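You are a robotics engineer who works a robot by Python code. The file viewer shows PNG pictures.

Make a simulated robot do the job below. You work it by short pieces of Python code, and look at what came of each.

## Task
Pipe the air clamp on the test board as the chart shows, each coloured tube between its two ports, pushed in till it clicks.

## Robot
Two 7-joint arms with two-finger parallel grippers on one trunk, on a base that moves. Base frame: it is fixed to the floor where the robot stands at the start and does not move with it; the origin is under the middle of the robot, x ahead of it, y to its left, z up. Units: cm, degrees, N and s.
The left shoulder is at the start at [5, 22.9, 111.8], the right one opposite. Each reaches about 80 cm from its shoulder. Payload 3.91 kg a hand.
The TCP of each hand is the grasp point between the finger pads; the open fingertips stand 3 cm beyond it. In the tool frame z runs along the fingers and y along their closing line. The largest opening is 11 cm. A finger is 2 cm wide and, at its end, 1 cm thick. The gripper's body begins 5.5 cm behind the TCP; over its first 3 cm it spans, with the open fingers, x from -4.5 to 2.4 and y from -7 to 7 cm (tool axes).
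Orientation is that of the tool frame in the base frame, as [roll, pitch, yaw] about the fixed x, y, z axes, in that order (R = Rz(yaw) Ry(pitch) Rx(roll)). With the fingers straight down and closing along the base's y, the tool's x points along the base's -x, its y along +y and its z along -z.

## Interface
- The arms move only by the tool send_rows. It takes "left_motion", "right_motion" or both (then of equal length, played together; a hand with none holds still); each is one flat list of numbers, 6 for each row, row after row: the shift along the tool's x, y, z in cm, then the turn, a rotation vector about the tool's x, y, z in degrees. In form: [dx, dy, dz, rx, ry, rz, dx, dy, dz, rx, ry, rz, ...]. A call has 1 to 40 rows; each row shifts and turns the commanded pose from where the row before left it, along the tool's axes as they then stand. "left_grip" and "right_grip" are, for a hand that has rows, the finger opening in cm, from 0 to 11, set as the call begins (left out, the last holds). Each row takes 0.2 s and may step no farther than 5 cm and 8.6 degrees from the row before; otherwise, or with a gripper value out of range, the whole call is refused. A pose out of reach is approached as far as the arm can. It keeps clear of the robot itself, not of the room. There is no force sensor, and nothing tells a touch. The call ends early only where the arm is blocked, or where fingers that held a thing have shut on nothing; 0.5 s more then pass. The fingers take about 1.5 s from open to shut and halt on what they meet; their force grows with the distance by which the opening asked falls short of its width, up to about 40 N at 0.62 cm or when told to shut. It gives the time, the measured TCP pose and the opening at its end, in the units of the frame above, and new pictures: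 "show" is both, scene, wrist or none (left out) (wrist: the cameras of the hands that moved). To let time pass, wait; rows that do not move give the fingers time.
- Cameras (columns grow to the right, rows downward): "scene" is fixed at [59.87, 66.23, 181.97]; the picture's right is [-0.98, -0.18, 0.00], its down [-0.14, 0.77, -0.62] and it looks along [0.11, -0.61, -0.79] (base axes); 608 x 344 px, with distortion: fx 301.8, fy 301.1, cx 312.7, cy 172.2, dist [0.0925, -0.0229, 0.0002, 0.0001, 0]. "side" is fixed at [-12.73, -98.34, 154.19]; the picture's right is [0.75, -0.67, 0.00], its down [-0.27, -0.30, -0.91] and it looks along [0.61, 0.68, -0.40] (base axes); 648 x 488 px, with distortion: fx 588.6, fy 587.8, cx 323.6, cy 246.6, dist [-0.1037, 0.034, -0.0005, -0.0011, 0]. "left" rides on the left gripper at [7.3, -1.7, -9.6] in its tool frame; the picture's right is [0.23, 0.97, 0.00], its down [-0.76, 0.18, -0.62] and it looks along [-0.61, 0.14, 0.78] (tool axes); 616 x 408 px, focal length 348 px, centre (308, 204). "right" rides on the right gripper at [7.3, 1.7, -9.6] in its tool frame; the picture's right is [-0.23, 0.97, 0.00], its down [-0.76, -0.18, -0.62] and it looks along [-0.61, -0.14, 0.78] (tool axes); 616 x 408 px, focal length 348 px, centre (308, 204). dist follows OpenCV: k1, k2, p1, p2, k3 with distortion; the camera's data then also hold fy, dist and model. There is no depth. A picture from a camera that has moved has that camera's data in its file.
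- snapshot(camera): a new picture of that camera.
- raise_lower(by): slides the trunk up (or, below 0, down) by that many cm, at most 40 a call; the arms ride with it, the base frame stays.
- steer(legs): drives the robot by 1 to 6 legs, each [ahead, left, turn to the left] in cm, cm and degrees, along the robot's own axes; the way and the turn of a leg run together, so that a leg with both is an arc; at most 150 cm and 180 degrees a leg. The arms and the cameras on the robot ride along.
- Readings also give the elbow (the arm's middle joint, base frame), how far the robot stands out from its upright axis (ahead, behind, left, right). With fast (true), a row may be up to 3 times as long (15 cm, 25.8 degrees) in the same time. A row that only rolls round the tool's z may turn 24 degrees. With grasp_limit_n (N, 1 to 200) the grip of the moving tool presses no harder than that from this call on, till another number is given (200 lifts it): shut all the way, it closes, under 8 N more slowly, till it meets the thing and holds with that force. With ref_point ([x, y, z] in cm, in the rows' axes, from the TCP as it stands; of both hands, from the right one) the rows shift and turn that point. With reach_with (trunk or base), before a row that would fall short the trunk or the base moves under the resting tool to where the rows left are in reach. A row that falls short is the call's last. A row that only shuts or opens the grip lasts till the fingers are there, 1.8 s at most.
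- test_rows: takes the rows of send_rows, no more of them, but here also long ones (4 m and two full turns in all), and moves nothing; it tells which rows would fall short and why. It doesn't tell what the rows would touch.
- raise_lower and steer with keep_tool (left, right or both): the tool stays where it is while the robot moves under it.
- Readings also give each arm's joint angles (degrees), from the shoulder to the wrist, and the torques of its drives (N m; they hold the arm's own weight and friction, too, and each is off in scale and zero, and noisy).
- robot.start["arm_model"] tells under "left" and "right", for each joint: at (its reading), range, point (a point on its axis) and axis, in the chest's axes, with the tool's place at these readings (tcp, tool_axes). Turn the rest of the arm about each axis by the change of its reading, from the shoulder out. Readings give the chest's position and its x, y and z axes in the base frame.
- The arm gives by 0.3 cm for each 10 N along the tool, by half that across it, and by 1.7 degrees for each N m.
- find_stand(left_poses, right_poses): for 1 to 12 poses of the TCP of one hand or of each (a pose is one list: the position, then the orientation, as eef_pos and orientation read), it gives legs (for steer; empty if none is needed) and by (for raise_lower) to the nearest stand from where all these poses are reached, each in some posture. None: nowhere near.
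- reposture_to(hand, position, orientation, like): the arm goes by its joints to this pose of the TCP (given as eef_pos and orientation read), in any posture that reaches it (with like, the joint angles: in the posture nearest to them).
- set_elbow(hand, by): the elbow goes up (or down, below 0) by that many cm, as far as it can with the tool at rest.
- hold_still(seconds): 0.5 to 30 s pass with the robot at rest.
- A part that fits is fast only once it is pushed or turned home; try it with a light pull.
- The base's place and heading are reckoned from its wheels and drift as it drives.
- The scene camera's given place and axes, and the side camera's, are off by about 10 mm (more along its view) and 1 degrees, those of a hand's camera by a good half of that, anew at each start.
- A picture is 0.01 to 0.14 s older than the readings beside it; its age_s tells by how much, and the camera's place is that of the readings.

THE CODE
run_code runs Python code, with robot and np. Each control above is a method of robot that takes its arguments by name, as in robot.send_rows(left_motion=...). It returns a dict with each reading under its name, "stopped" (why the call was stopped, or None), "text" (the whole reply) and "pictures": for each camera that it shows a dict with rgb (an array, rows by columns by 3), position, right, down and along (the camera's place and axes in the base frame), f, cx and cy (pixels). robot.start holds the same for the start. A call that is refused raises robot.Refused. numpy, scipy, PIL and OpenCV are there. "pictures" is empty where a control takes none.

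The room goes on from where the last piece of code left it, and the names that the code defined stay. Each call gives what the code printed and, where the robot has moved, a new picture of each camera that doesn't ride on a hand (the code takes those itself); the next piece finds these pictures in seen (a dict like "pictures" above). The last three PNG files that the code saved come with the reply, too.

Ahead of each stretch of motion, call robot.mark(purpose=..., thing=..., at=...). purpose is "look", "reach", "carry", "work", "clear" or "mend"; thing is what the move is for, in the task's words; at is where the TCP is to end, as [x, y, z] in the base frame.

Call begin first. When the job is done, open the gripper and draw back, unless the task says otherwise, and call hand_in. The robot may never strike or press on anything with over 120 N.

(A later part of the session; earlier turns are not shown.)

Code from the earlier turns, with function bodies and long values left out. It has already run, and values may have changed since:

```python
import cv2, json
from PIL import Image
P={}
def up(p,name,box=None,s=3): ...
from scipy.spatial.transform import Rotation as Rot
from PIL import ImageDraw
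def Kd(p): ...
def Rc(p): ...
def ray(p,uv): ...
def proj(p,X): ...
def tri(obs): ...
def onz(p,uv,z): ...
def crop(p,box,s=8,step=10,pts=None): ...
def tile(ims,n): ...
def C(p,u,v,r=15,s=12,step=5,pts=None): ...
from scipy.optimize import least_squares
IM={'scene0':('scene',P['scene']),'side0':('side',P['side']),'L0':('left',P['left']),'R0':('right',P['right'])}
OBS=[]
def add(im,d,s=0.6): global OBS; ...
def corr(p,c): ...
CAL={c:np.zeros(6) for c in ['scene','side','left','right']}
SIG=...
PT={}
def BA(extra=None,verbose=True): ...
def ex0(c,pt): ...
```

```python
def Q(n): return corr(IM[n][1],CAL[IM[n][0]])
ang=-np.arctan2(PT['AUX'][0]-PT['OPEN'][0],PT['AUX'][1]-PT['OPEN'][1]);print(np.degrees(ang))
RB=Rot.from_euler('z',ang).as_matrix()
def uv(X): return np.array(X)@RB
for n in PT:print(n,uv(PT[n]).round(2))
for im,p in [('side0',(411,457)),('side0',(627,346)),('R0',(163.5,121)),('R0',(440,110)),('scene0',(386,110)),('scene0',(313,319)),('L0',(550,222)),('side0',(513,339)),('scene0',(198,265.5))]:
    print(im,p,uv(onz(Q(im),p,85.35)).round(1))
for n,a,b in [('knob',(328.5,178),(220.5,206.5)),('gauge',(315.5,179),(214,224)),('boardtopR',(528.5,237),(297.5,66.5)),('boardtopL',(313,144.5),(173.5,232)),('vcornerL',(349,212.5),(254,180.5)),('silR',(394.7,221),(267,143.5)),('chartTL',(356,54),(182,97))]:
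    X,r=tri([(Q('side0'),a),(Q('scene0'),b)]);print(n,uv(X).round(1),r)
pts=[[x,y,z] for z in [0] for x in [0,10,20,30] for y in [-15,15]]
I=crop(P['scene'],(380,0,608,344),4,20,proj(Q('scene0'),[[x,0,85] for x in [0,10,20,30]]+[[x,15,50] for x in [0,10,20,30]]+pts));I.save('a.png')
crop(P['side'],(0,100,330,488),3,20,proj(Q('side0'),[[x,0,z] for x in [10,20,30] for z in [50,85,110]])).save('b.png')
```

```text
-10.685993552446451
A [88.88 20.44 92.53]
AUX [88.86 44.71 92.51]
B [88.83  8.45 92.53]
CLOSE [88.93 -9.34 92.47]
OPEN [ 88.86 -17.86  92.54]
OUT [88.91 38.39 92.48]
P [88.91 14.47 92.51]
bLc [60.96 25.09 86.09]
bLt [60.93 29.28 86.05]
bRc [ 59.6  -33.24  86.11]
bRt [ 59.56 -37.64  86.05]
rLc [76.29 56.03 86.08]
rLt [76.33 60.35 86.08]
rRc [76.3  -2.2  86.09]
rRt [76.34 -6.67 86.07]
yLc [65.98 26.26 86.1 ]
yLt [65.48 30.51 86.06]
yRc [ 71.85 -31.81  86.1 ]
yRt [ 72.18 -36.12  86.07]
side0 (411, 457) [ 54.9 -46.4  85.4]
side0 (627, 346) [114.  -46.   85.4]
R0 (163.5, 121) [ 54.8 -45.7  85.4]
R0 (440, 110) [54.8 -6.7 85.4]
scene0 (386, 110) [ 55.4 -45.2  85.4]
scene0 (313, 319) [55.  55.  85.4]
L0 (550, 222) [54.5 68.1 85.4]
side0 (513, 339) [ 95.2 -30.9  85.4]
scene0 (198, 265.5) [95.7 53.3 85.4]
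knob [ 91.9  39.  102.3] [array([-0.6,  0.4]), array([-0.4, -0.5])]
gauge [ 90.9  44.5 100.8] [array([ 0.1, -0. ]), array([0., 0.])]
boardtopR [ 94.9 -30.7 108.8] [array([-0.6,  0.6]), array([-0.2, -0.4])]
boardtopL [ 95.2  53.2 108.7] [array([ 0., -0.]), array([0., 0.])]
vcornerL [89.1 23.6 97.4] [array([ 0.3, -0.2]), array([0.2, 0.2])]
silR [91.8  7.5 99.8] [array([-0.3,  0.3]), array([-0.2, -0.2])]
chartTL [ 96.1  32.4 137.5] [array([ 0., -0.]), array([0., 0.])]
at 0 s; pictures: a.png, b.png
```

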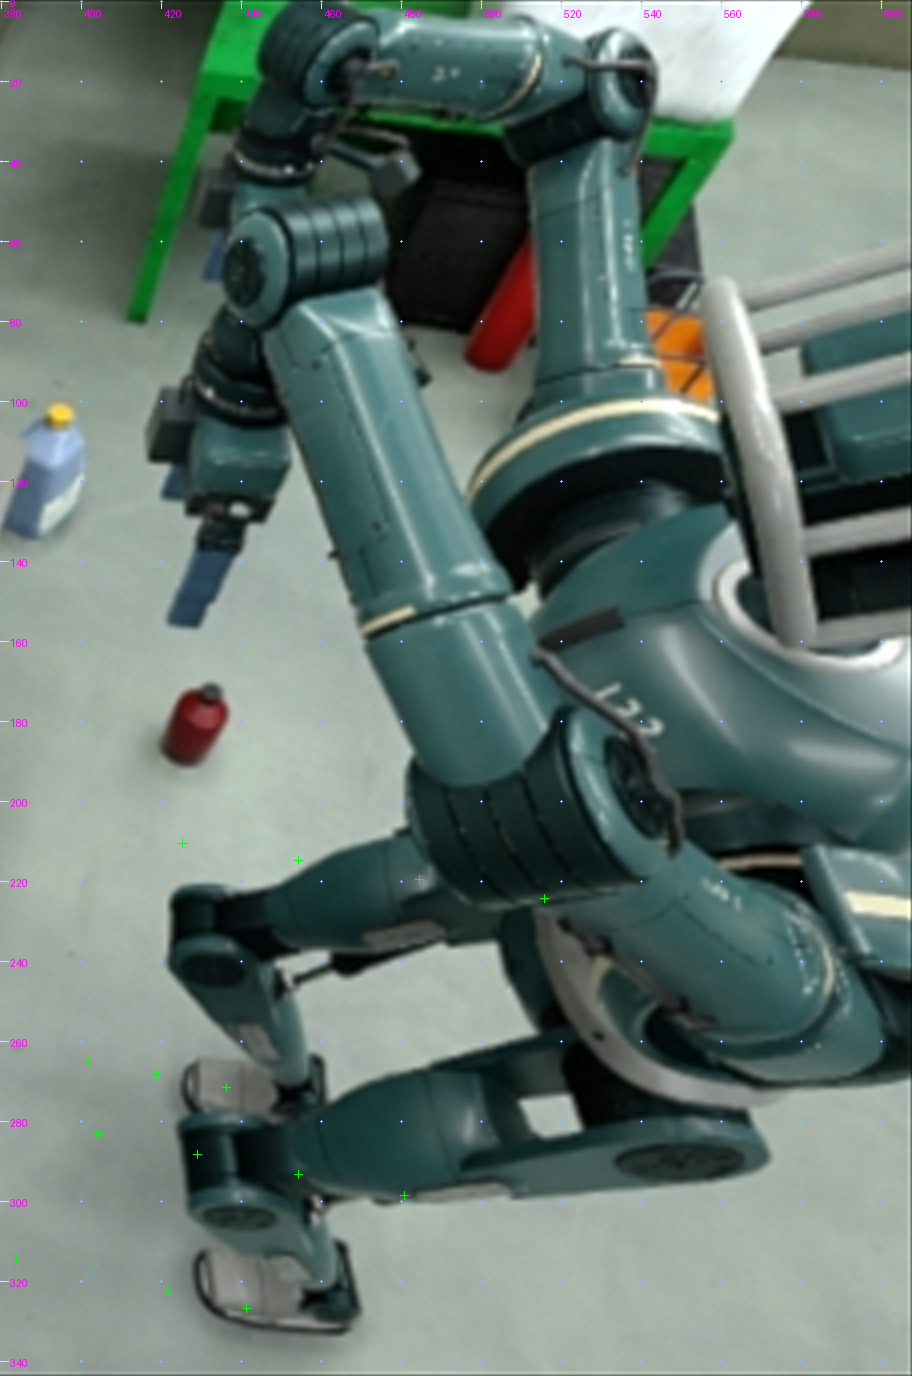

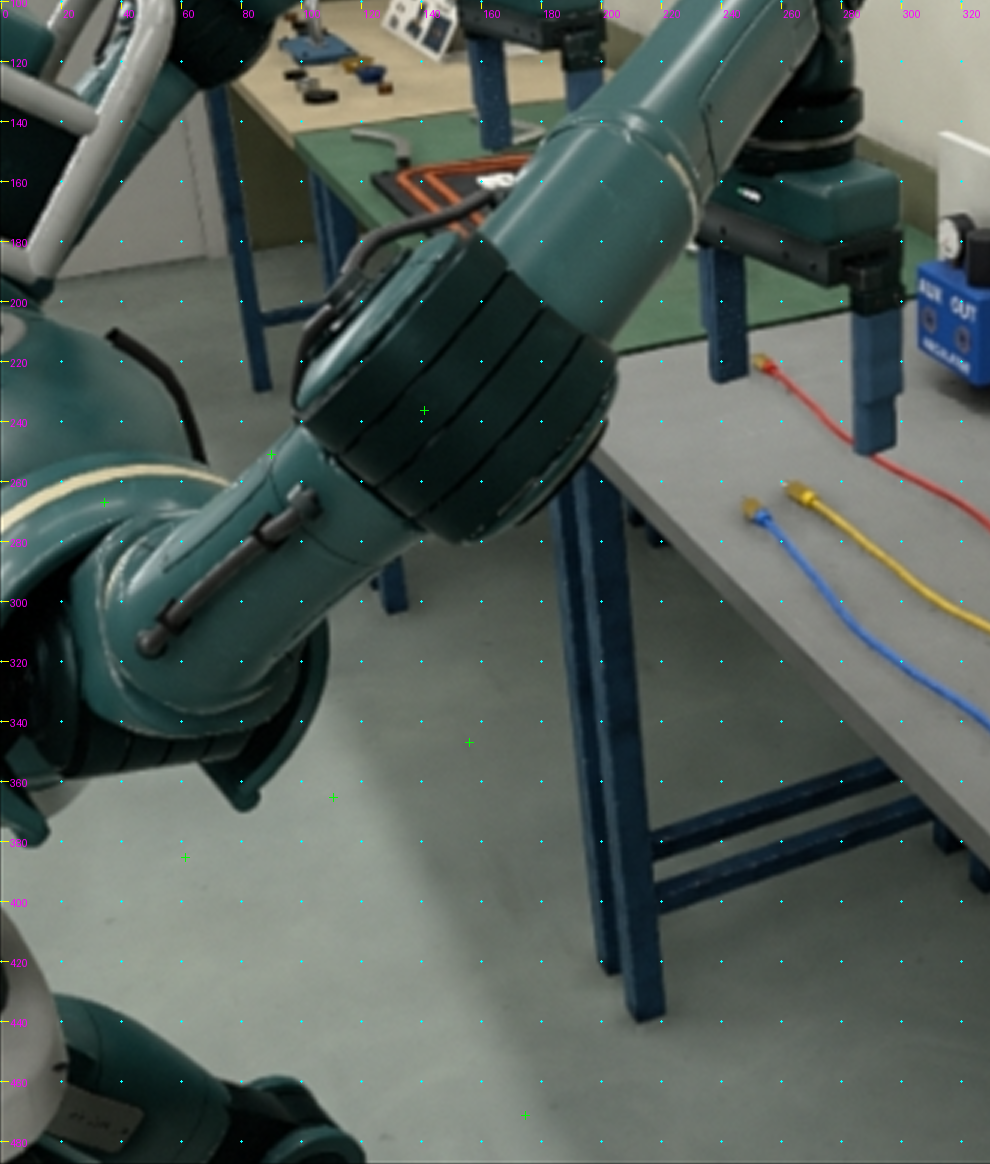

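```python
AM=robot.start['arm_model']
def FK(h,q,full=False):
    m=AM[h];R=np.eye(3);t=np.zeros(3);pts=[];ax=[]
    for i in range(7):
        a=np.array(m['axis'][i]);a=a/np.linalg.norm(a);p=np.array(m['point'][i])
        pts.append(R@p+t);ax.append(R@a)
        Ri=cv2.Rodrigues(a*np.radians(q[i]-m['at'][i]))[0]
        t=R@(p-Ri@p)+t;R=R@Ri
    X=R@np.array(m['tcp'])+t;Rt=R@np.array(m['tool_axes']).T
    return (X,Rt,np.array(pts),np.array(ax)) if full else (X,Rt)
def IK(h,X,R,q0,it=60,k=0.15):
    rg=np.array(AM[h]['range']);mid=rg.mean(1);hw=(rg[:,1]-rg[:,0])/2;q=np.array(q0,float)
    for i in range(it):
        x,r,p,a=FK(h,q,True)
        e=np.r_[(X-x)/30,Rot.from_matrix(R@r.T).as_rotvec()]
        J=np.r_[np.cross(a,x-p).T/30,a.T]
        Jp=J.T@np.linalg.inv(J@J.T+1e-3*np.eye(6))
        z=(q-mid)/hw
        dq=Jp@e+(np.eye(7)-Jp@J)@(-k*(z**3)*(i<it-5))
        dq*=min(1,0.3/ (np.abs(dq).max()+1e-9))
        q=np.clip(q+np.degrees(dq),rg[:,0],rg[:,1])
    return q,np.linalg.norm(e),np.min(hw-abs(q-mid)),p[3]
def Rtool(yaw,tilt):
    # yaw: heading of the fitting's tip (base frame); tilt: fingers lean toward the tip
    t=np.radians(tilt)
    R0=np.array([[-np.cos(t),0,-np.sin(t)],[0,1,0],[np.sin(t),0,-np.cos(t)]]).T
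    return Rot.from_euler('z',yaw,degrees=True).as_matrix()@R0
LP=[((76.3,57.5,86),90),((86.5,8.4,92.5),0),((65.8,28,86),97),((86.5,20.4,92.5),0),((61,27,86),90),((86.5,38.4,92.5),0)]
RP=[((76.3,-4,86),-90),((86.5,-9.3,92.5),0),((72,-33.5,86),-86),((86.5,-17.9,92.5),0),((59.6,-35,86),-90),((86.5,14.5,92.5),0)]
for tilt,bu,bv,bz in [(20,30,10,111.7),(20,30,10,124),(20,34,10,120)]:
    print(tilt,bu,bv,bz)
    for h,L in [('left',LP),('right',RP)]:
        q=AM[h]['at']
        for X,y in L:
            R=Rtool(y,tilt);x=np.array(X)-R[:,2]*2.7-[bu,bv,bz]
            q,e,m,el=IK(h,x,R,q);print(h,X,q.round(0),round(e,3),round(m),(el+[bu,bv,bz]).round(0))
```

```text
20 30 10 111.7
left (76.3, 57.5, 86) [  84.   68.  -91.   93. -111.   92.  -64.] 0.0 23 [ 48.  61. 110.]
left (86.5, 8.4, 92.5) [  99.    8. -101.   76.  -98.   75. -109.] 0.0 31 [ 66.  35. 116.]
left (65.8, 28, 86) [ 100.   34. -111.  119.  -90.   92.    0.] 0.0 23 [ 61.  49. 115.]
left (86.5, 20.4, 92.5) [  99.   28. -100.   90. -101.   75. -115.] 0.0 40 [ 63.  46. 116.]
left (61, 27, 86) [ 101.   33. -112.  129.  -91.   91.    5.] 0.0 15 [ 62.  48. 116.]
left (86.5, 38.4, 92.5) [  93.   53.  -92.   94. -102.   75. -137.] 0.0 35 [ 55.  57. 113.]
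right (76.3, -4, 86) [-66. 147.  57.  97. -82.  81. -19.] 0.421 0 [ 60. -28. 122.]
right (86.5, -9.3, 92.5) [ -58.  147.   46.   95.  -81.   52. -124.] 0.031 0 [ 58. -29. 125.]
right (72, -33.5, 86) [-43. 130.  15. 108. -89.  61. -52.] 0.0 17 [ 50. -36. 125.]
right (86.5, -17.9, 92.5) [ -53.  140.   37.   94.  -77.   48. -137.] 0.0 7 [ 56. -32. 125.]
right (59.6, -35, 86) [ -10.  114.  -15.  131. -104.   69.  -44.] 0.0 13 [ 39. -41. 123.]
right (86.5, 14.5, 92.5) [-66. 147.  68.  88. -91.  66. -98.] 0.89 0 [ 60. -28. 122.]
20 30 10 124
left (76.3, 57.5, 86) [  68.   62.  -91.   84. -117.   77.  -61.] 0.0 38 [ 50.  59. 118.]
left (86.5, 8.4, 92.5) [  86.    6. -105.   72. -109.   67. -106.] 0.0 29 [ 66.  34. 121.]
left (65.8, 28, 86) [  80.   32. -113.  110. -108.   87.    1.] 0.0 28 [ 62.  48. 119.]
left (86.5, 20.4, 92.5) [  85.   26. -104.   87. -113.   66. -112.] 0.0 43 [ 64.  45. 121.]
left (61, 27, 86) [  80.   31. -116.  120. -113.   88.    5.] 0.0 24 [ 62.  47. 118.]
left (86.5, 38.4, 92.5) [  80.   51.  -95.   91. -111.   62. -134.] 0.0 38 [ 56.  56. 120.]
right (76.3, -4, 86) [-66. 147.  46.  95. -88.  65. -12.] 0.735 0 [ 60. -29. 134.]
right (86.5, -9.3, 92.5) [ -66.  147.   40.   92.  -94.   39. -113.] 0.249 0 [ 60. -29. 133.]
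right (72, -33.5, 86) [-66. 136.  16.  99. -97.  46. -41.] 0.016 0 [ 57. -34. 131.]
right (86.5, -17.9, 92.5) [ -66.  146.   30.   91.  -86.   32. -127.] 0.023 0 [ 60. -29. 133.]
right (59.6, -35, 86) [ -54.  117.    4.  121. -121.   54.  -26.] 0.0 12 [ 48. -41. 131.]
right (86.5, 14.5, 92.5) [ -66.  147.   57.   91. -102.   54.  -87.] 1.086 0 [ 60. -28. 134.]
20 34 10 120
left (76.3, 57.5, 86) [  67.   71.  -87.   97. -118.   83.  -59.] 0.0 32 [ 50.  62. 116.]
left (86.5, 8.4, 92.5) [  92.    9. -105.   86. -108.   71.  -98.] 0.0 32 [ 70.  36. 120.]
left (65.8, 28, 86) [  86.   34. -114.  122. -104.   90.    8.] 0.0 22 [ 66.  49. 117.]
left (86.5, 20.4, 92.5) [  90.   31. -103.   99. -112.   71. -106.] 0.0 44 [ 67.  47. 120.]
left (61, 27, 86) [  86.   30. -118.  131. -108.   90.   14.] 0.0 13 [ 67.  47. 117.]
left (86.5, 38.4, 92.5) [  82.   58.  -93.  103. -112.   68. -130.] 0.0 41 [ 57.  58. 117.]
right (76.3, -4, 86) [-66. 147.  49. 104. -88.  70.  -8.] 0.553 0 [ 64. -29. 130.]
right (86.5, -9.3, 92.5) [ -64.  147.   40.  104.  -97.   44. -108.] 0.024 0 [ 64. -29. 130.]
right (72, -33.5, 86) [ -54.  128.   12.  112. -103.   52.  -39.] 0.0 12 [ 56. -37. 130.]
right (86.5, -17.9, 92.5) [ -57.  140.   29.  103.  -91.   37. -122.] 0.0 7 [ 60. -32. 132.]
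right (59.6, -35, 86) [  -6.   99.  -32.  132. -125.   71.  -38.] 0.0 12 [ 41. -44. 124.]
right (86.5, 14.5, 92.5) [  91.    4. -105.   81. -107.   72.  -98.] 0.0 27 [ 70. -13. 120.]
at 0 s; pictures: none, as the robot has not moved
```

```python
def W(U): return RB@np.array(U,float)
robot.mark(purpose='reach',thing='red tube',at=[71,0,126])
S=robot.steer(legs=[[30,7.4,-10.5]]);print(S['text'])
ST={}
def snap(name,c):
    r=robot.snapshot(camera=c);IM[name]=(c,r['pictures'][c]);ST[name]=r;return r['pictures'][c]
snap('L1','left');snap('R1','right');print(ST['L1']['text'])
crop(IM['L1'][1],(0,0,616,408),2,50).save('a.png');crop(IM['R1'][1],(0,0,616,408),2,50).save('b.png')
```

```text
t: 2.4
left_eef_pos: [72.7, 0.54, 126.22]
left_orientation: [180.0, 0.0, 169.8]
left_gripper_width: 11.01
left_joint angles: [129.3, 10.5, -84.5, 66.0, -57.0, 115.2, -115.0]
left_joint torques: [14.08, 0.45, 5.7, -1.69, 0.01, 0.1, 0.08]
left_elbow: [64.41, 25.84, 131.37]
right_eef_pos: [61.1, -32.95, 121.63]
right_orientation: [180.0, -0.1, 169.9]
right_gripper_width: 10.99
right_joint angles: [-14.3, 128.4, 44.3, 97.4, -48.1, 105.8, -146.6]
right_joint torques: [6.46, 6.95, 4.59, -3.29, 0.06, 0.06, 0.07]
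right_elbow: [34.26, -42.75, 131.21]
trunk travel left (down, up): [-33.8, 16.5]
robot x, y, heading: [31.48, 4.74, -10.2]
stands out: [46.1, 29.5, 33.1, 53.7]
chest position: [31.2, 4.84, 111.82]
chest axes: [[0.984, -0.1779, -0.0003], [0.1779, 0.984, 0.0], [0.0003, 0.0, 1.0]]
taken
at 2 s; pictures: scene, side, a.png, b.png
```

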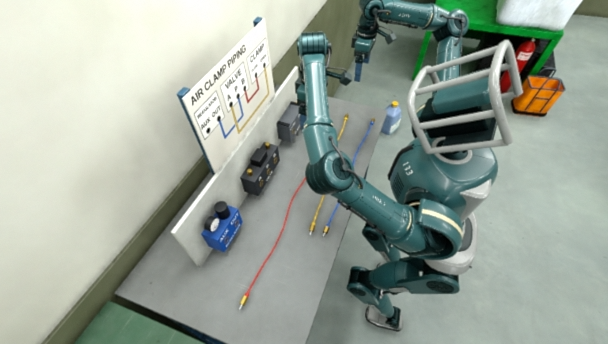

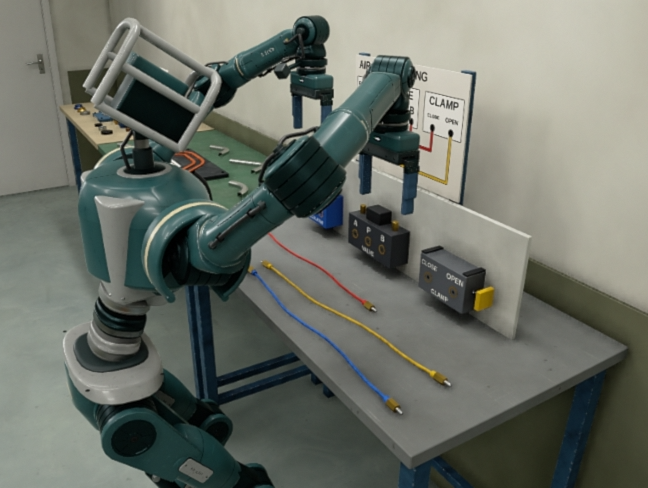

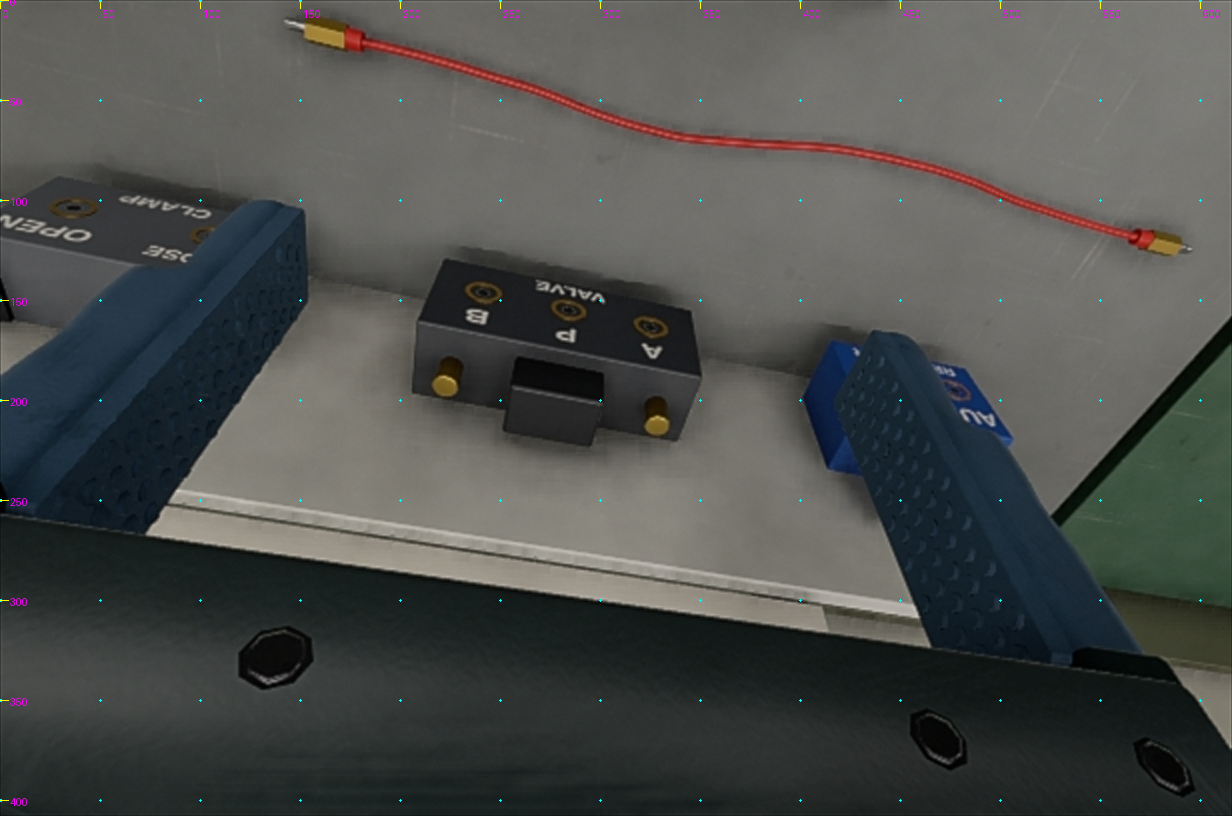

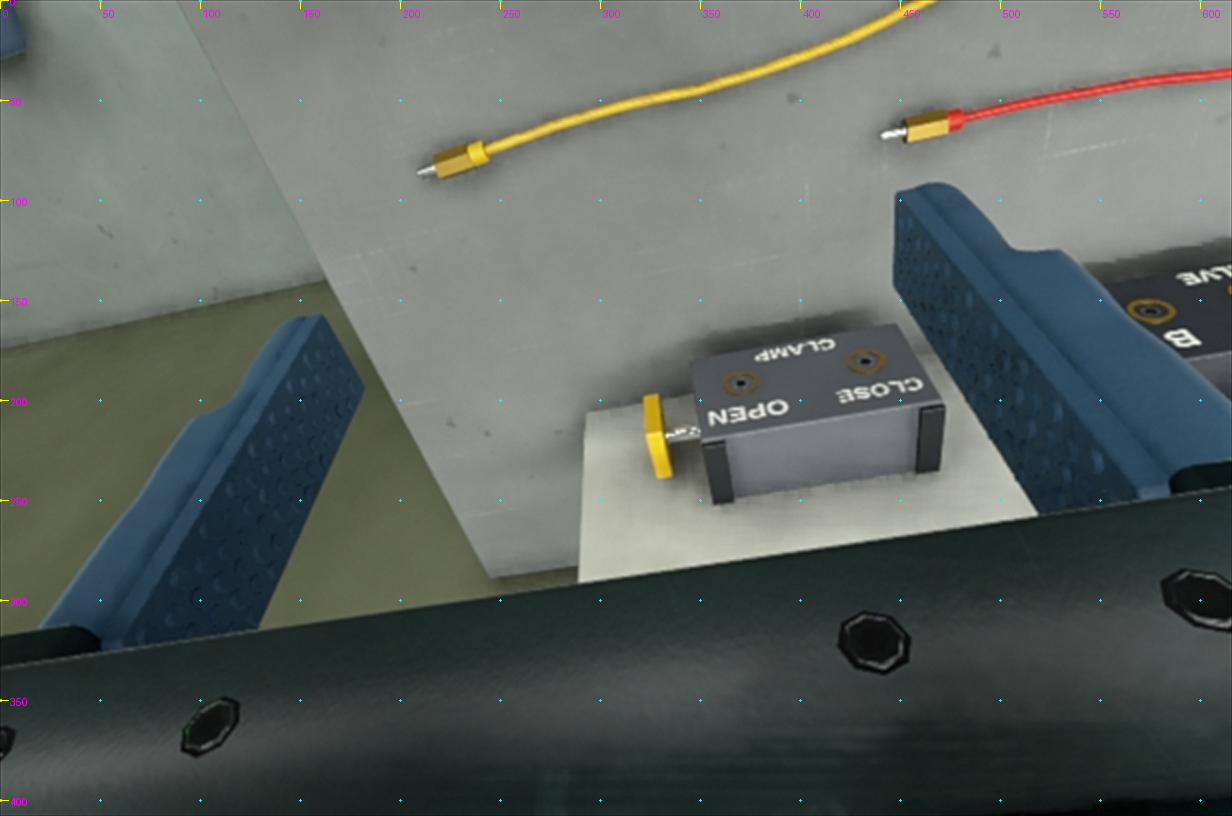

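```python
L1=IM['L1'][1];R1=IM['R1'][1]
tile([C(L1,*x,r=22,s=8) for x in [(163,17),(581,121),(37,104),(241,146),(284,155),(325,163),(477,195)]]+[C(R1,*x,r=22,s=8) for x in [(227,80),(461,63),(370,191),(432,180),(575,155)]],4).save('a.png')
def Rof(S,h): return Rot.from_euler('xyz',S[h+'_orientation'],degrees=True).as_matrix()
def T2W(S,h,p): return np.array(S[h+'_eef_pos'])+np.array(p)@Rof(S,h).T
fp=[[x,y,z] for x in(-1,1) for y in(-5.5,5.5) for z in (3,2,1,0,-1,-2)]
pl=proj(L1,T2W(ST['L1'],'left',fp));pr=proj(R1,T2W(ST['R1'],'right',fp))
tile([crop(L1,(50,90,170,210),6,10,pl),crop(L1,(400,150,520,270),6,10,pl),crop(R1,(80,145,200,265),6,10,pr),crop(R1,(430,80,550,200),6,10,pr)],2).save('b.png')
for n,h in[('L1','left'),('R1','right')]:
    p=IM[n][1];R=Rof(ST[n],h);print((p['position']-ST[n][h+'_eef_pos'])@R,(R.T@Rc(p)).T.round(4))
```

```text
Traceback (most recent call last):
  File "code8", line 7, in <module>
    pl=proj(L1,T2W(ST['L1'],'left',fp));pr=proj(R1,T2W(ST['R1'],'right',fp))
               ~~~^^^^^^^^^^^^^^^^^^^^
  File "code8", line 5, in T2W
    def T2W(S,h,p): return np.array(S[h+'_eef_pos'])+np.array(p)@Rof(S,h).T
                                    ~^^^^^^^^^^^^^^
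KeyError: 'left_eef_pos'
at 2 s; pictures: a.png
```

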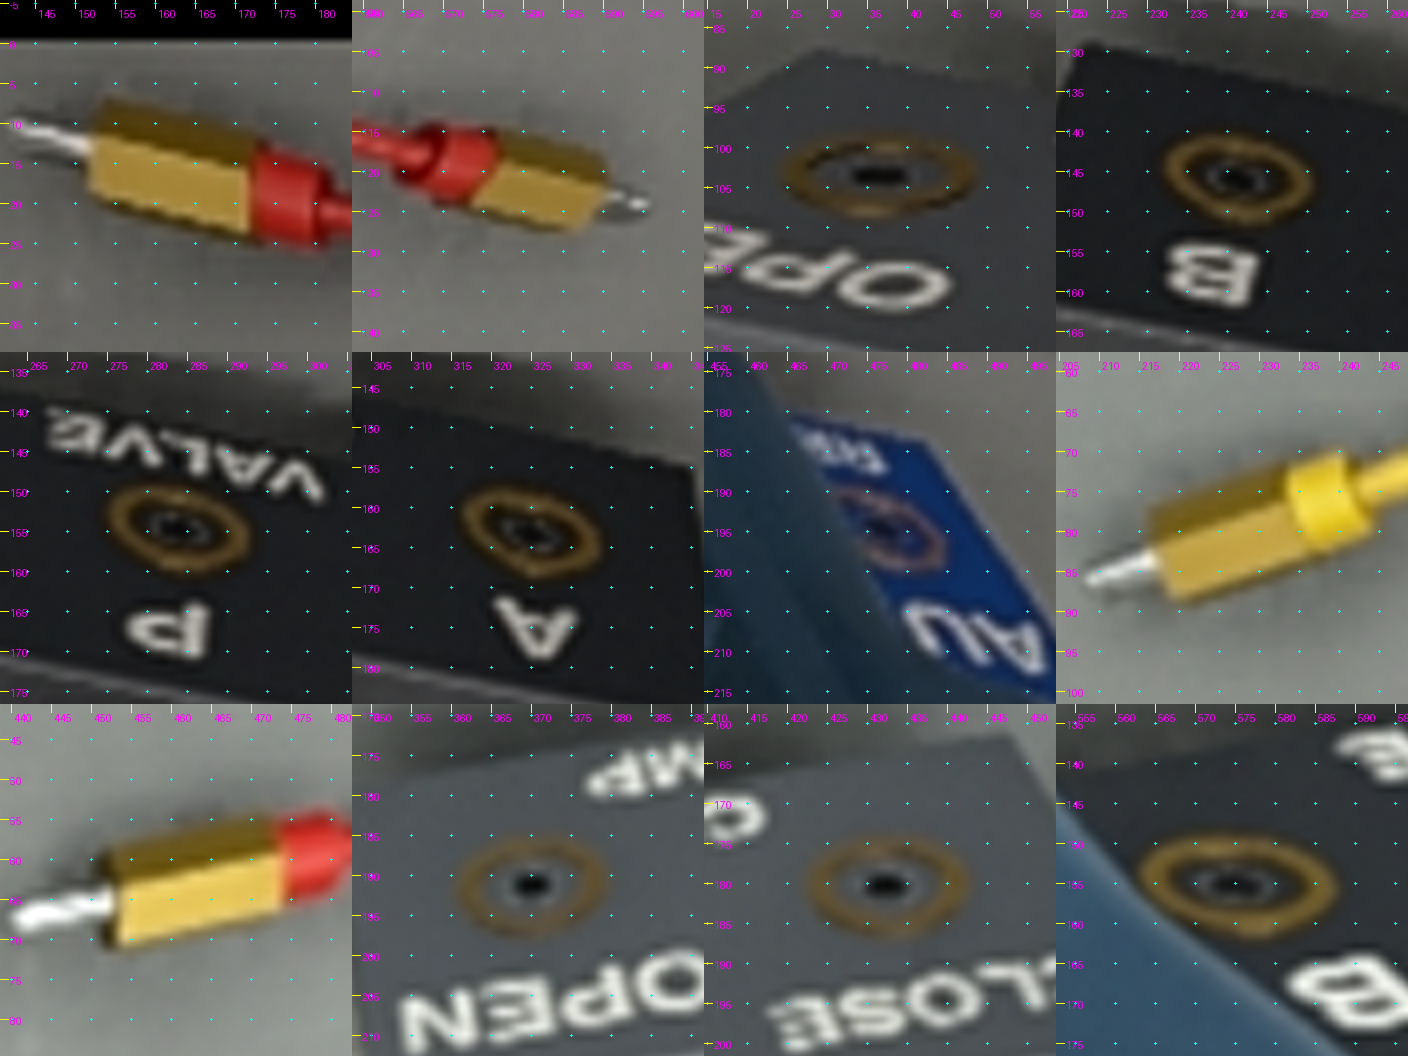

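```python
def snap(name,c):
    r=robot.snapshot(camera=c);IM[name]=(c,r['pictures'][c]);ST[name]=S;return r['pictures'][c]
ST['L1']=ST['R1']=S
pl=proj(L1,T2W(ST['L1'],'left',fp));pr=proj(R1,T2W(ST['R1'],'right',fp))
tile([crop(L1,(50,90,170,210),6,10,pl),crop(L1,(400,150,520,270),6,10,pl),crop(R1,(80,145,200,265),6,10,pr),crop(R1,(430,80,550,200),6,10,pr)],2).save('b.png')
for n,h in[('L1','left'),('R1','right')]:
    p=IM[n][1];R=Rof(ST[n],h);print((p['position']-ST[n][h+'_eef_pos'])@R,(R.T@Rc(p)).T.round(4))
sd1=snap('side1','side');sc1=snap('scene1','scene')
fp2=[[x,y,3] for x in(-1,1) for y in(-6.5,-5.5,5.5,6.5)]
a=proj(Q('side1'),np.r_[T2W(S,'left',fp2),T2W(S,'right',fp2)])
tile([crop(sd1,(260,40,350,140),8,10,a),crop(sd1,(340,120,430,220),8,10,a)],2).save('c.png')
```

```text
[ 7.28345668 -1.5340335  -9.69      ] [[ 0.2265  0.974   0.0004]
 [-0.7624  0.1775 -0.6224]
 [-0.6063  0.1407  0.7828]]
[ 7.2235219   1.85488209 -9.47740702] [[-0.2282  0.9736 -0.0014]
 [-0.7606 -0.1792 -0.6238]
 [-0.6077 -0.1413  0.7815]]
at 2 s; pictures: b.png, c.png
```

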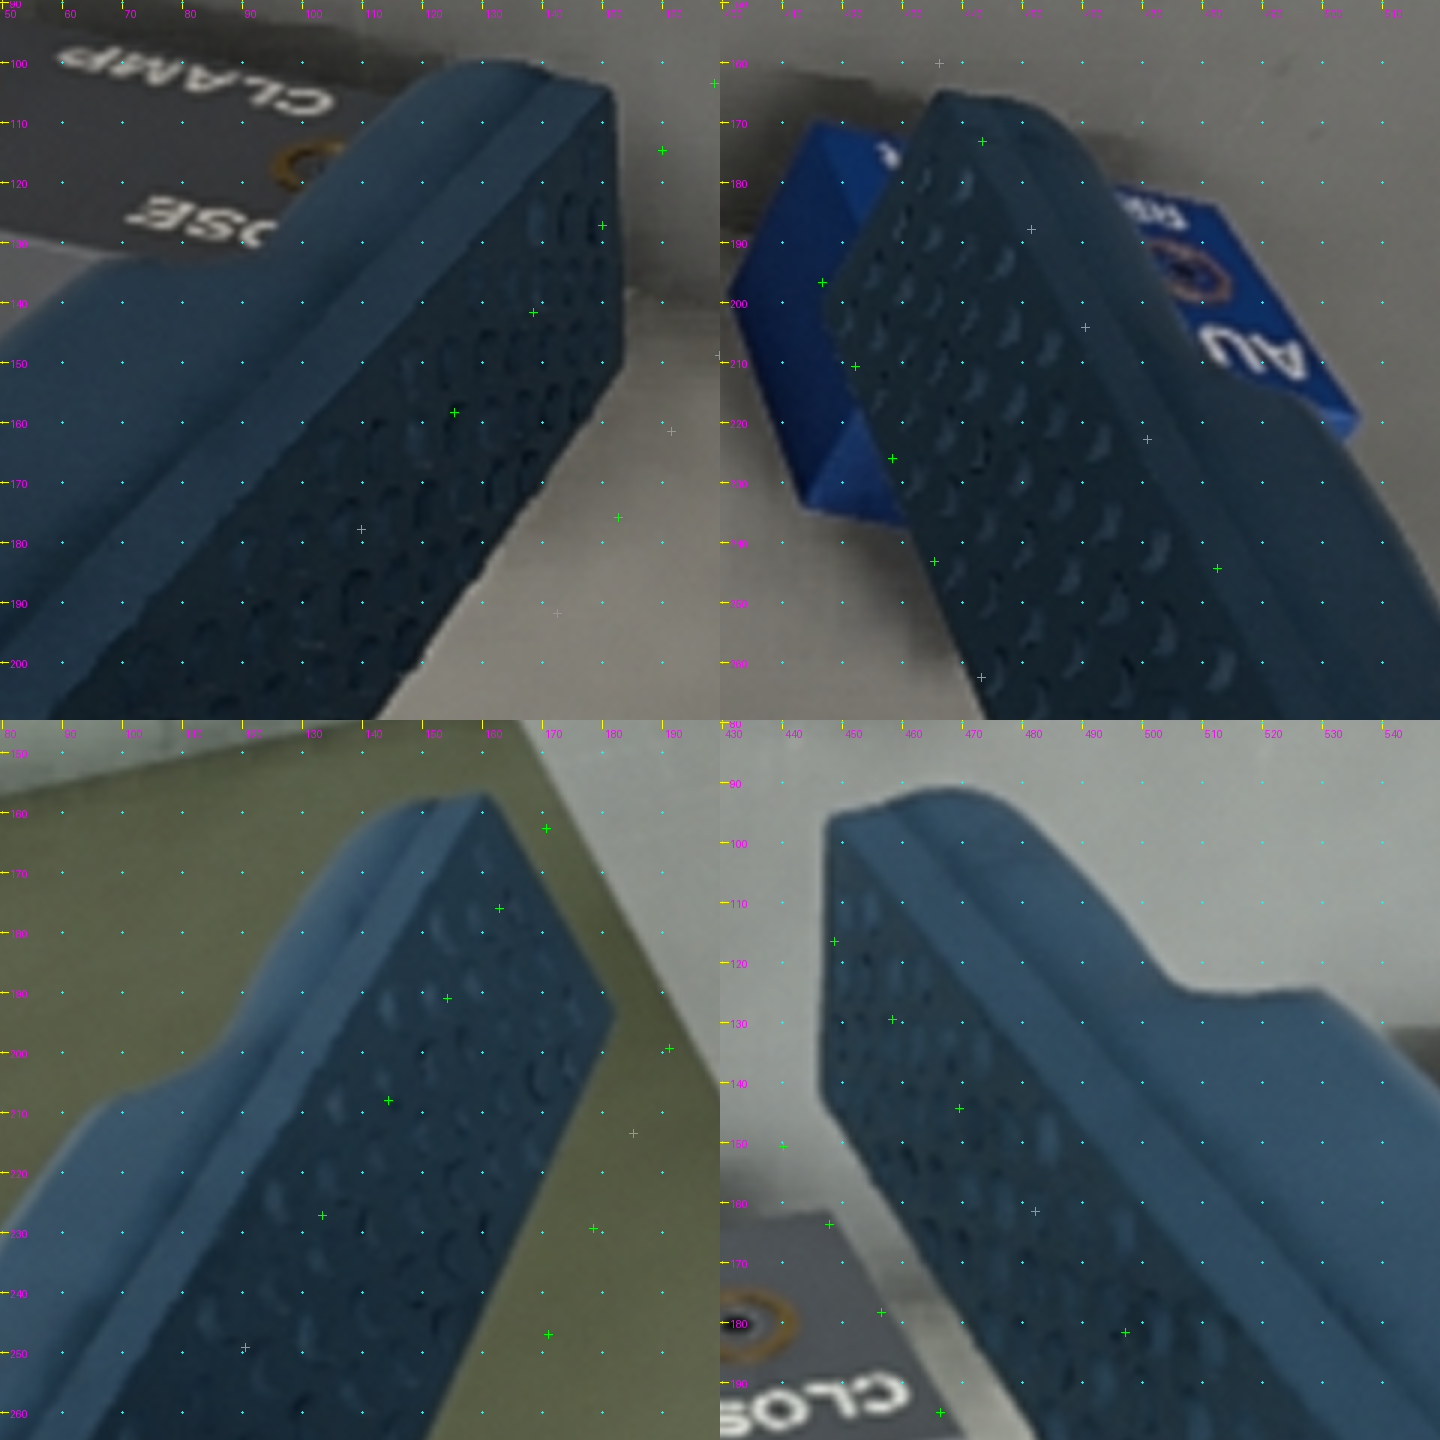

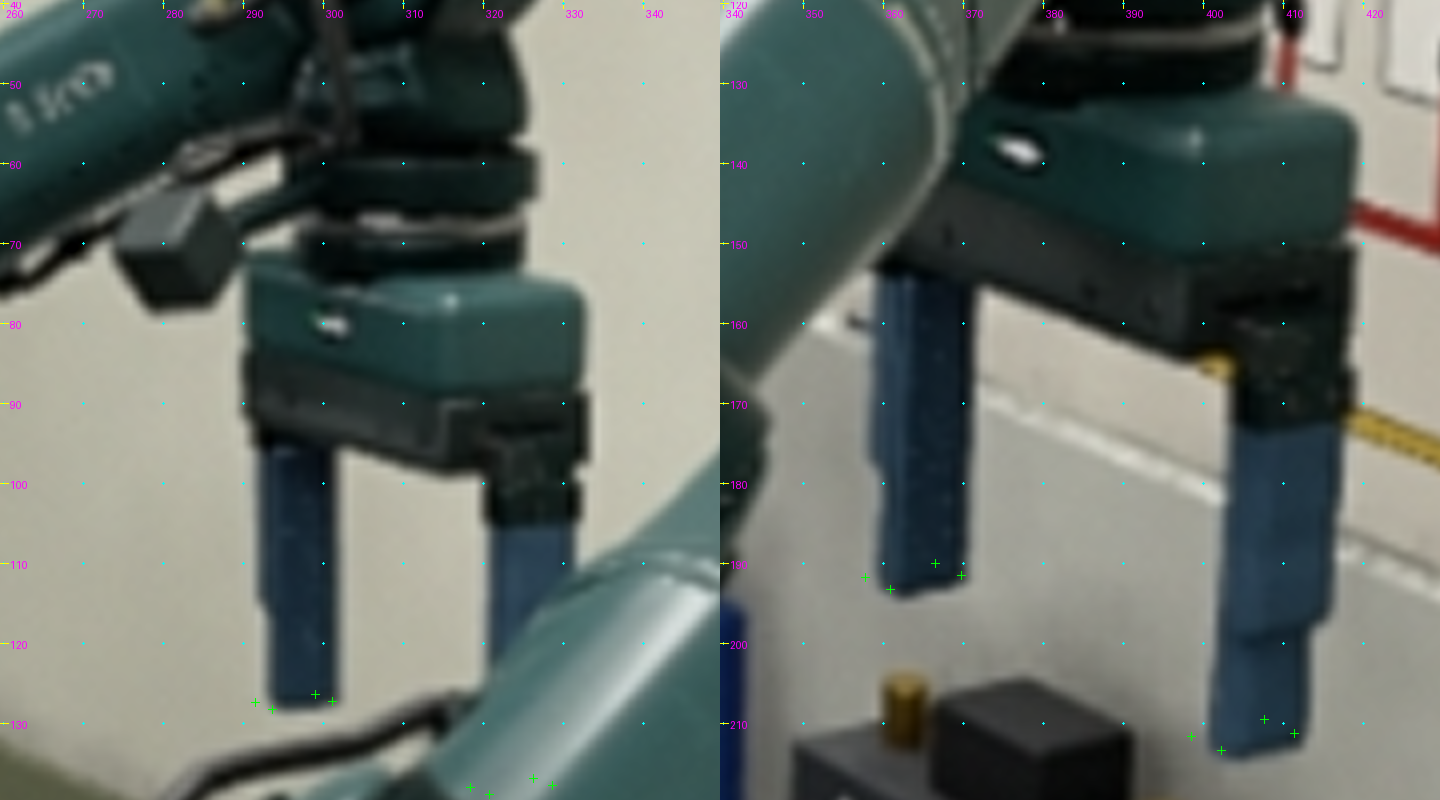

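```python
def nomcam(h):
    s=1 if h=='left' else -1
    al=np.array([-0.6065,0.1413*s,0.7824]);al/=np.linalg.norm(al);r=np.array([0.2269*s,0.9739,0]);r-=al*(r@al);r/=np.linalg.norm(r)
    return dict(position=np.array([7.27,-1.7*s,-9.58]),right=r,down=np.cross(al,r),along=al,f=347.7,cx=308.,cy=204.)
NOM={h:nomcam(h) for h in('left','right')}
# (hand, tool point, pixel, sigma); lines: (hand, point, dir, pixel, sigma)
FP=[('left',(1,-5.5,3),(151.7,104.3)),('left',(-1,-5.5,3),(153.8,150.5)),('left',(1,5.5,3),(436.2,164.5)),('left',(-1,5.5,3),(416.6,201)),
('right',(1,-5.5,3),(160.8,156.6)),('right',(-1,-5.5,3),(182.3,193.5)),('right',(1,5.5,3),(447.4,96)),('right',(-1,5.5,3),(446,142.5))]
FL=[('left',(1,-5.5),(57.5,209.5)),('left',(-1,-5.5),(112.5,209.5)),('left',(-1,5.5),(444,269.5)),('left',(-1,5.5),(465,322)),('left',(-1,-5.5),(73.5,266)),
('right',(1,-5.5),(96,264.5)),('right',(-1,-5.5),(150.3,264.5)),('right',(1,5.5),(538.5,199.5)),('right',(-1,5.5),(481.5,199.5)),('right',(-1,-5.5),(128.5,313)),('right',(-1,5.5),(517.5,257))]
add('L1',dict(rRc=(177,20.2),rRt=(142,11),rLc=(572.3,119.3),rLt=(596,124.3),OPEN=(36.6,103.6),B=(241.3,146),P=(283.8,154.8),A=(325,163.2),AUX=(477.4,194.8)))
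add('R1',dict(yRc=(238.5,76.2),yRt=(208.3,86),rRc=(477,59.6),rRt=(440.3,67),OPEN=(370,191.3),CLOSE=(432.5,180.3),B=(575.2,155.3)))
PO={};GL=dict(base=np.zeros(3),fin=np.zeros(3))
def posed(p,d,base=None):
    q=dict(p);R=cv2.Rodrigues(np.radians(d[3:]))[0];X=p['position']+d[:3]
    if base is not None:
        B=cv2.Rodrigues(np.radians([0,0,base[2]]))[0];X=B@X+[base[0],base[1],0];R=B@R
    q['position']=X;q['right'],q['down'],q['along']=(R@Rc(p)).T;return q
def Q(n,V=None):
    cal,po,gl=V or (CAL,PO,GL);c,p=IM[n]
    if c in NOM:p=posed(p,po.get(n,np.zeros(6)),gl['base'] if n in('L0','R0') else None)
    return corr(p,cal[c])
PORTS=['AUX','OUT','A','P','B','CLOSE','OPEN']
def BA(verbose=True,show=None):
    names=sorted({o[1] for o in OBS});names=[n for n in names if sum(o[1]==n for o in OBS)>1]
    for n in names:
        if n not in PT: PT[n]=tri([(Q(o[0]),o[2]) for o in OBS if o[1]==n])[0]
    grp={}
    for o in OBS:
        if o[1] in names: grp.setdefault(o[0],[]).append(o)
    for im in grp:
        if IM[im][0] in NOM:PO.setdefault(im,np.zeros(6))
    D=[CAL,PO,GL,{n:PT[n] for n in names}]
    x0=np.concatenate([v for d in D for v in d.values()])
    def un(x):
        i=0;out=[]
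        for d in D:
            e={}
            for k,v in d.items():e[k]=x[i:i+len(v)];i+=len(v)
            out.append(e)
        return out
    def fres(c,gl):
        r=[];fn=gl['fin'];qc={h:corr(NOM[h],c[h]) for h in NOM}
        for h,p,u in FP:r+=list(proj(qc[h],[p[0]*(1+fn[0]),p[1]+np.sign(p[1])*fn[1],p[2]+fn[2]])[0]-u)
        for h,p,u in FL:
            a,b=proj(qc[h],[[p[0]*(1+fn[0]),p[1]+np.sign(p[1])*fn[1],z] for z in(3,-3)]);d=(b-a)/np.linalg.norm(b-a);e=np.array(u)-a;r.append(d[0]*e[1]-d[1]*e[0])
        return np.array(r)
    def f(x):
        c,po,gl,pt=un(x);r=[c[k]/SIG[k] for k in c]+[v/[.07,.07,.07,.08,.08,.08] for v in po.values()]+[gl['base']/[.7,.7,.5],gl['fin']/[.04,.08,.05],fres(c,gl)/0.7]
        for im,os in grp.items():
            r.append(((proj(Q(im,(c,po,gl)),[pt[o[1]] for o in os])-[o[2] for o in os])/np.array([o[3] for o in os])[:,None]).ravel())
        z=np.array([pt[n][2] for n in pt if n[0] in 'ryb' and n[1] in 'LR']);r.append((z-z.mean())/0.06)
        X=np.array([pt[n] for n in PORTS]);r.append((X[:,2]-X[:,2].mean())/0.03);r.append((X[:,0]-np.polyval(np.polyfit(X[:,1],X[:,0],1),X[:,1]))/0.03)
        return np.concatenate(r)
    s=least_squares(f,x0,loss='soft_l1',f_scale=2,max_nfev=25);c,po,gl,pt=un(s.x);CAL.update(c);PO.update(po);GL.update(gl);PT.update(pt)
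    sd=un(np.sqrt(np.diag(np.linalg.inv(s.jac.T@s.jac))))
    if verbose:
        print('cost',round(s.cost,1),{k:v.round(2) for k,v in gl.items()},fres(c,gl).round(1))
        for k in c:print(k,c[k].round(2),sd[0][k].round(2))
        for n in names:
            if show is None or n in show:print(n,uv(pt[n]).round(2),sd[3][n].round(2),' '.join('%s(%.1f,%.1f)'%(o[0],*(proj(Q(o[0]),pt[n])[0]-o[2])) for o in OBS if o[1]==n))
SIG['scene']=SIG['side']=[1,1,1.8,.8,.8,.8]
import time; t=time.time(); BA(); print(time.time()-t)
```

```text
cost 28.1 {'base': array([0.09, 0.27, 0.16]), 'fin': array([-0.03,  0.08, -0.01])} [ 0.   0.1  0.1  0.1  0.1 -0.2 -0.1  0.1  0.  -0.3  0.1  0.3 -0.  -0.3  0.1  0.2  0.   0.2 -0.   0.  -0.2 -1.   0.4 -5.   0.7  0.5  1.2]
scene [-0.2  -0.42 -0.73  0.09 -0.41  0.09] [0.73 0.71 0.7  0.33 0.35 0.29]
side [ 0.57  0.53  1.36 -0.18  0.23 -0.44] [0.49 0.58 0.79 0.21 0.19 0.25]
left [ 0.43 -0.05  0.56  0.31  0.03  0.02] [0.04 0.05 0.2  0.14 0.16 0.09]
right [ 0.1   0.01  0.68 -0.65  0.56 -0.01] [0.05 0.06 0.2  0.17 0.2  0.09]
A [89.3  21.47 92.45] [0.26 0.16 0.35] side0(-0.1,0.1) scene0(-0.0,-0.1) L1(-0.0,0.1)
AUX [89.23 45.78 92.45] [0.3  0.31 0.35] side0(-0.1,-0.0) scene0(-0.1,-0.2) L1(-0.0,0.0)
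B [89.33  9.46 92.46] [0.25 0.13 0.35] side0(0.2,-0.0) scene0(0.0,0.0) L0(-0.1,0.0) L1(0.2,0.1) R1(-0.1,-0.2)
CLOSE [89.38 -8.34 92.45] [0.24 0.15 0.35] side0(-0.2,-0.2) scene0(-0.1,0.2) L0(-0.3,-0.2) R1(0.1,-0.1)
OPEN [ 89.4  -16.78  92.46] [0.24 0.18 0.35] side0(-0.1,-0.1) scene0(0.2,0.2) L1(0.1,0.2) R1(-0.2,0.0)
OUT [89.25 39.42 92.45] [0.29 0.33 0.35] side0(-0.1,-0.1) scene0(0.1,-0.2)
P [89.31 15.46 92.46] [0.26 0.14 0.35] side0(0.1,-0.1) scene0(0.2,-0.1) L0(-0.1,-0.2) L1(0.1,0.1)
bLc [61.4  26.   85.88] [0.19 0.21 0.37] side0(-0.1,-0.0) scene0(-0.2,0.6) L0(-0.2,-0.0)
bLt [61.33 30.2  85.87] [0.21 0.23 0.37] scene0(0.4,-0.6) L0(0.1,0.2)
bRc [ 60.3  -32.28  85.89] [0.18 0.22 0.37] side0(0.3,0.1) scene0(-0.1,-0.3) R0(0.2,-0.3)
bRt [ 60.28 -36.64  85.85] [0.18 0.24 0.37] side0(-0.2,-0.4) R0(-0.3,0.1)
rLc [76.72 57.2  85.88] [0.27 0.39 0.37] side0(-0.1,-0.1) scene0(-0.4,0.4) L0(0.1,0.3) L1(-0.3,-0.4)
rLt [76.63 61.41 85.88] [0.27 0.43 0.37] scene0(0.1,-0.0) L0(0.1,-0.2) L1(-0.0,0.1)
rRc [76.93 -1.23 85.89] [0.19 0.12 0.37] side0(0.7,0.2) scene0(-0.1,-0.2) L0(0.2,0.1) R0(-0.0,0.1) L1(0.3,-0.2) R1(-0.1,-0.1)
rRt [76.94 -5.63 85.85] [0.19 0.12 0.37] side0(-0.3,0.3) R0(0.3,0.3) L1(-0.3,-0.1) R1(0.2,0.2)
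yLc [66.44 27.21 85.89] [0.21 0.21 0.37] side0(0.2,0.2) scene0(-0.2,0.3) L0(0.1,-0.1)
yLt [65.89 31.45 85.87] [0.22 0.24 0.37] scene0(0.2,-0.3) L0(0.1,0.1)
yRc [ 72.53 -30.79  85.89] [0.17 0.22 0.37] side0(0.2,0.0) scene0(-0.2,0.2) R0(-0.1,-0.2) R1(0.1,-0.1)
yRt [ 72.89 -35.06  85.87] [0.18 0.25 0.37] side0(-0.3,0.1) R0(-0.1,0.5) R1(-0.0,-0.0)
2.077436923980713
at 2 s; pictures: none, as the robot has not moved
```

```python
FL=[f for f in FL if f[2]!=(538.5,199.5)]
from scipy.spatial.transform import Slerp
TILT=22;ANG=np.degrees(ang)
CMD={h:(np.array(S[h+'_eef_pos']),Rof(S,h)) for h in NOM}
def rows_from(pose,poses):
    X,R=pose;out=[]
    for x,r in poses:
        out+=list(R.T@(x-X))+list(Rot.from_matrix(R.T@r).as_rotvec(degrees=True));X,R=x,r
    return [float(v) for v in out]
def line(a,b,n,ease=True):
    sl=Slerp([0,1],Rot.from_matrix([a[1],b[1]]));out=[]
    for i in range(1,n+1):
        t=i/n
        if ease:t=0.5*t+0.5*(3*t*t-2*t**3)
        out.append((a[0]+(b[0]-a[0])*t,sl(min(t,1)).as_matrix()))
    return out
def eul(R):return Rot.from_matrix(R).as_euler('xyz',degrees=True).tolist()
def graspose(e,back=0,dz=-0.15,fromtip=2.7):
    c,t=PT[e+'c'],PT[e+'t'];d=t-c;d[2]=0;d/=np.linalg.norm(d)
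    R=Rtool(np.degrees(np.arctan2(d[1],d[0])),TILT)
    T=(c+t)/2+d*(2.17-fromtip)+[0,0,dz]
    return (T-R[:,2]*(3+back),R)
gl_=graspose('rL',11);gr_=graspose('rR',11)
print(uv(gl_[0]),eul(gl_[1]),uv(gr_[0]),eul(gr_[1]))
pl=line(CMD['left'],gl_,15)
print(robot.test_rows(left_motion=rows_from(CMD['left'],pl))['text'])
Cp=np.array(S['chest position']);CR=np.array(S['chest axes']).T
def IKw(h,pose,q0): return IK(h,CR.T@(pose[0]-Cp),CR.T@pose[1],q0)
for tgt in [gr_,(W([70,-6,110]),gr_[1])]:
    q1,e,m,el=IKw('right',tgt,[90,45,-100,110,-100,90,-25]);print(q1.round(),e,m)
    q0=np.array(S['right_joint angles'])
    for t in np.linspace(0,1,11):
        x,r,p,a=FK('right',q0+(q1-q0)*t,True);print(round(t,1),uv(Cp+CR@x).round(),uv(Cp+CR@p[5]).round(),uv(Cp+CR@p[3]).round(),r[:,2].round(2))
```

```text
[76.79572704 53.53085243 98.71106314] [-180.0, 22.000000000000018, -99.48751865107626] [76.92644483  2.34311553 98.70440282] [180.0, 22.000000000000007, 79.41149010368306]
every row is in reach
[ 111.   13. -109.   86.  -77.   98.  -22.] 6.010342792655281e-14 16.817510014823313
0.0 [ 66. -21. 122.] [ 66. -21. 141.] [ 42. -36. 131.] [ 0.  0. -1.]
0.1 [ 65. -29. 119.] [ 64. -32. 138.] [ 37. -40. 127.] [ 0.05  0.15 -0.99]
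0.2 [ 64. -34. 115.] [ 63. -39. 133.] [ 35. -42. 121.] [ 0.07  0.31 -0.95]
0.3 [ 65. -34. 109.] [ 64. -43. 125.] [ 36. -43. 114.] [ 0.06  0.46 -0.88]
0.4 [ 68. -31. 103.] [ 68. -42. 119.] [ 40. -43. 109.] [-0.01  0.58 -0.82]
0.5 [ 71. -25.  99.] [ 73. -37. 114.] [ 45. -41. 106.] [-0.12  0.63 -0.77]
0.6 [ 74. -17.  97.] [ 78. -28. 112.] [ 51. -38. 105.] [-0.24  0.58 -0.78]
0.7 [75. -9. 97.] [ 81. -17. 113.] [ 57. -34. 106.] [-0.32  0.44 -0.84]
0.8 [75. -3. 97.] [ 81.  -7. 115.] [ 61. -29. 110.] [-0.32  0.21 -0.92]
0.9 [75.  1. 97.] [ 79.   3. 116.] [ 64. -23. 116.] [-0.21 -0.07 -0.98]
1.0 [77.  2. 99.] [ 77.   9. 116.] [ 64. -17. 122.] [-0.   -0.37 -0.93]
[ 127.   30. -106.  104.  -67.  108.  -23.] 7.913350001520475e-15 7.425163037180141
0.0 [ 66. -21. 122.] [ 66. -21. 141.] [ 42. -36. 131.] [ 0.  0. -1.]
0.1 [ 64. -28. 120.] [ 63. -30. 139.] [ 37. -39. 128.] [ 0.04  0.11 -0.99]
0.2 [ 62. -32. 117.] [ 61. -36. 135.] [ 35. -42. 122.] [ 0.07  0.25 -0.97]
0.3 [ 63. -33. 113.] [ 61. -40. 130.] [ 35. -43. 117.] [ 0.06  0.39 -0.92]
0.4 [ 64. -30. 109.] [ 64. -40. 126.] [ 37. -43. 112.] [ 0.01  0.49 -0.87]
0.5 [ 66. -26. 107.] [ 68. -36. 123.] [ 42. -43. 110.] [-0.07  0.54 -0.84]
0.6 [ 68. -20. 106.] [ 71. -29. 122.] [ 47. -41. 109.] [-0.16  0.5  -0.85]
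0.7 [ 70. -14. 107.] [ 74. -21. 124.] [ 52. -38. 111.] [-0.22  0.38 -0.9 ]
0.8 [ 70.  -9. 107.] [ 74. -13. 126.] [ 56. -35. 116.] [-0.21  0.17 -0.96]
0.9 [ 70.  -6. 108.] [ 72.  -5. 127.] [ 58. -31. 122.] [-0.13 -0.09 -0.99]
1.0 [ 70.  -6. 110.] [ 70.   1. 128.] [ 57. -26. 128.] [-0.   -0.37 -0.93]
at 2 s; pictures: scene, side
```

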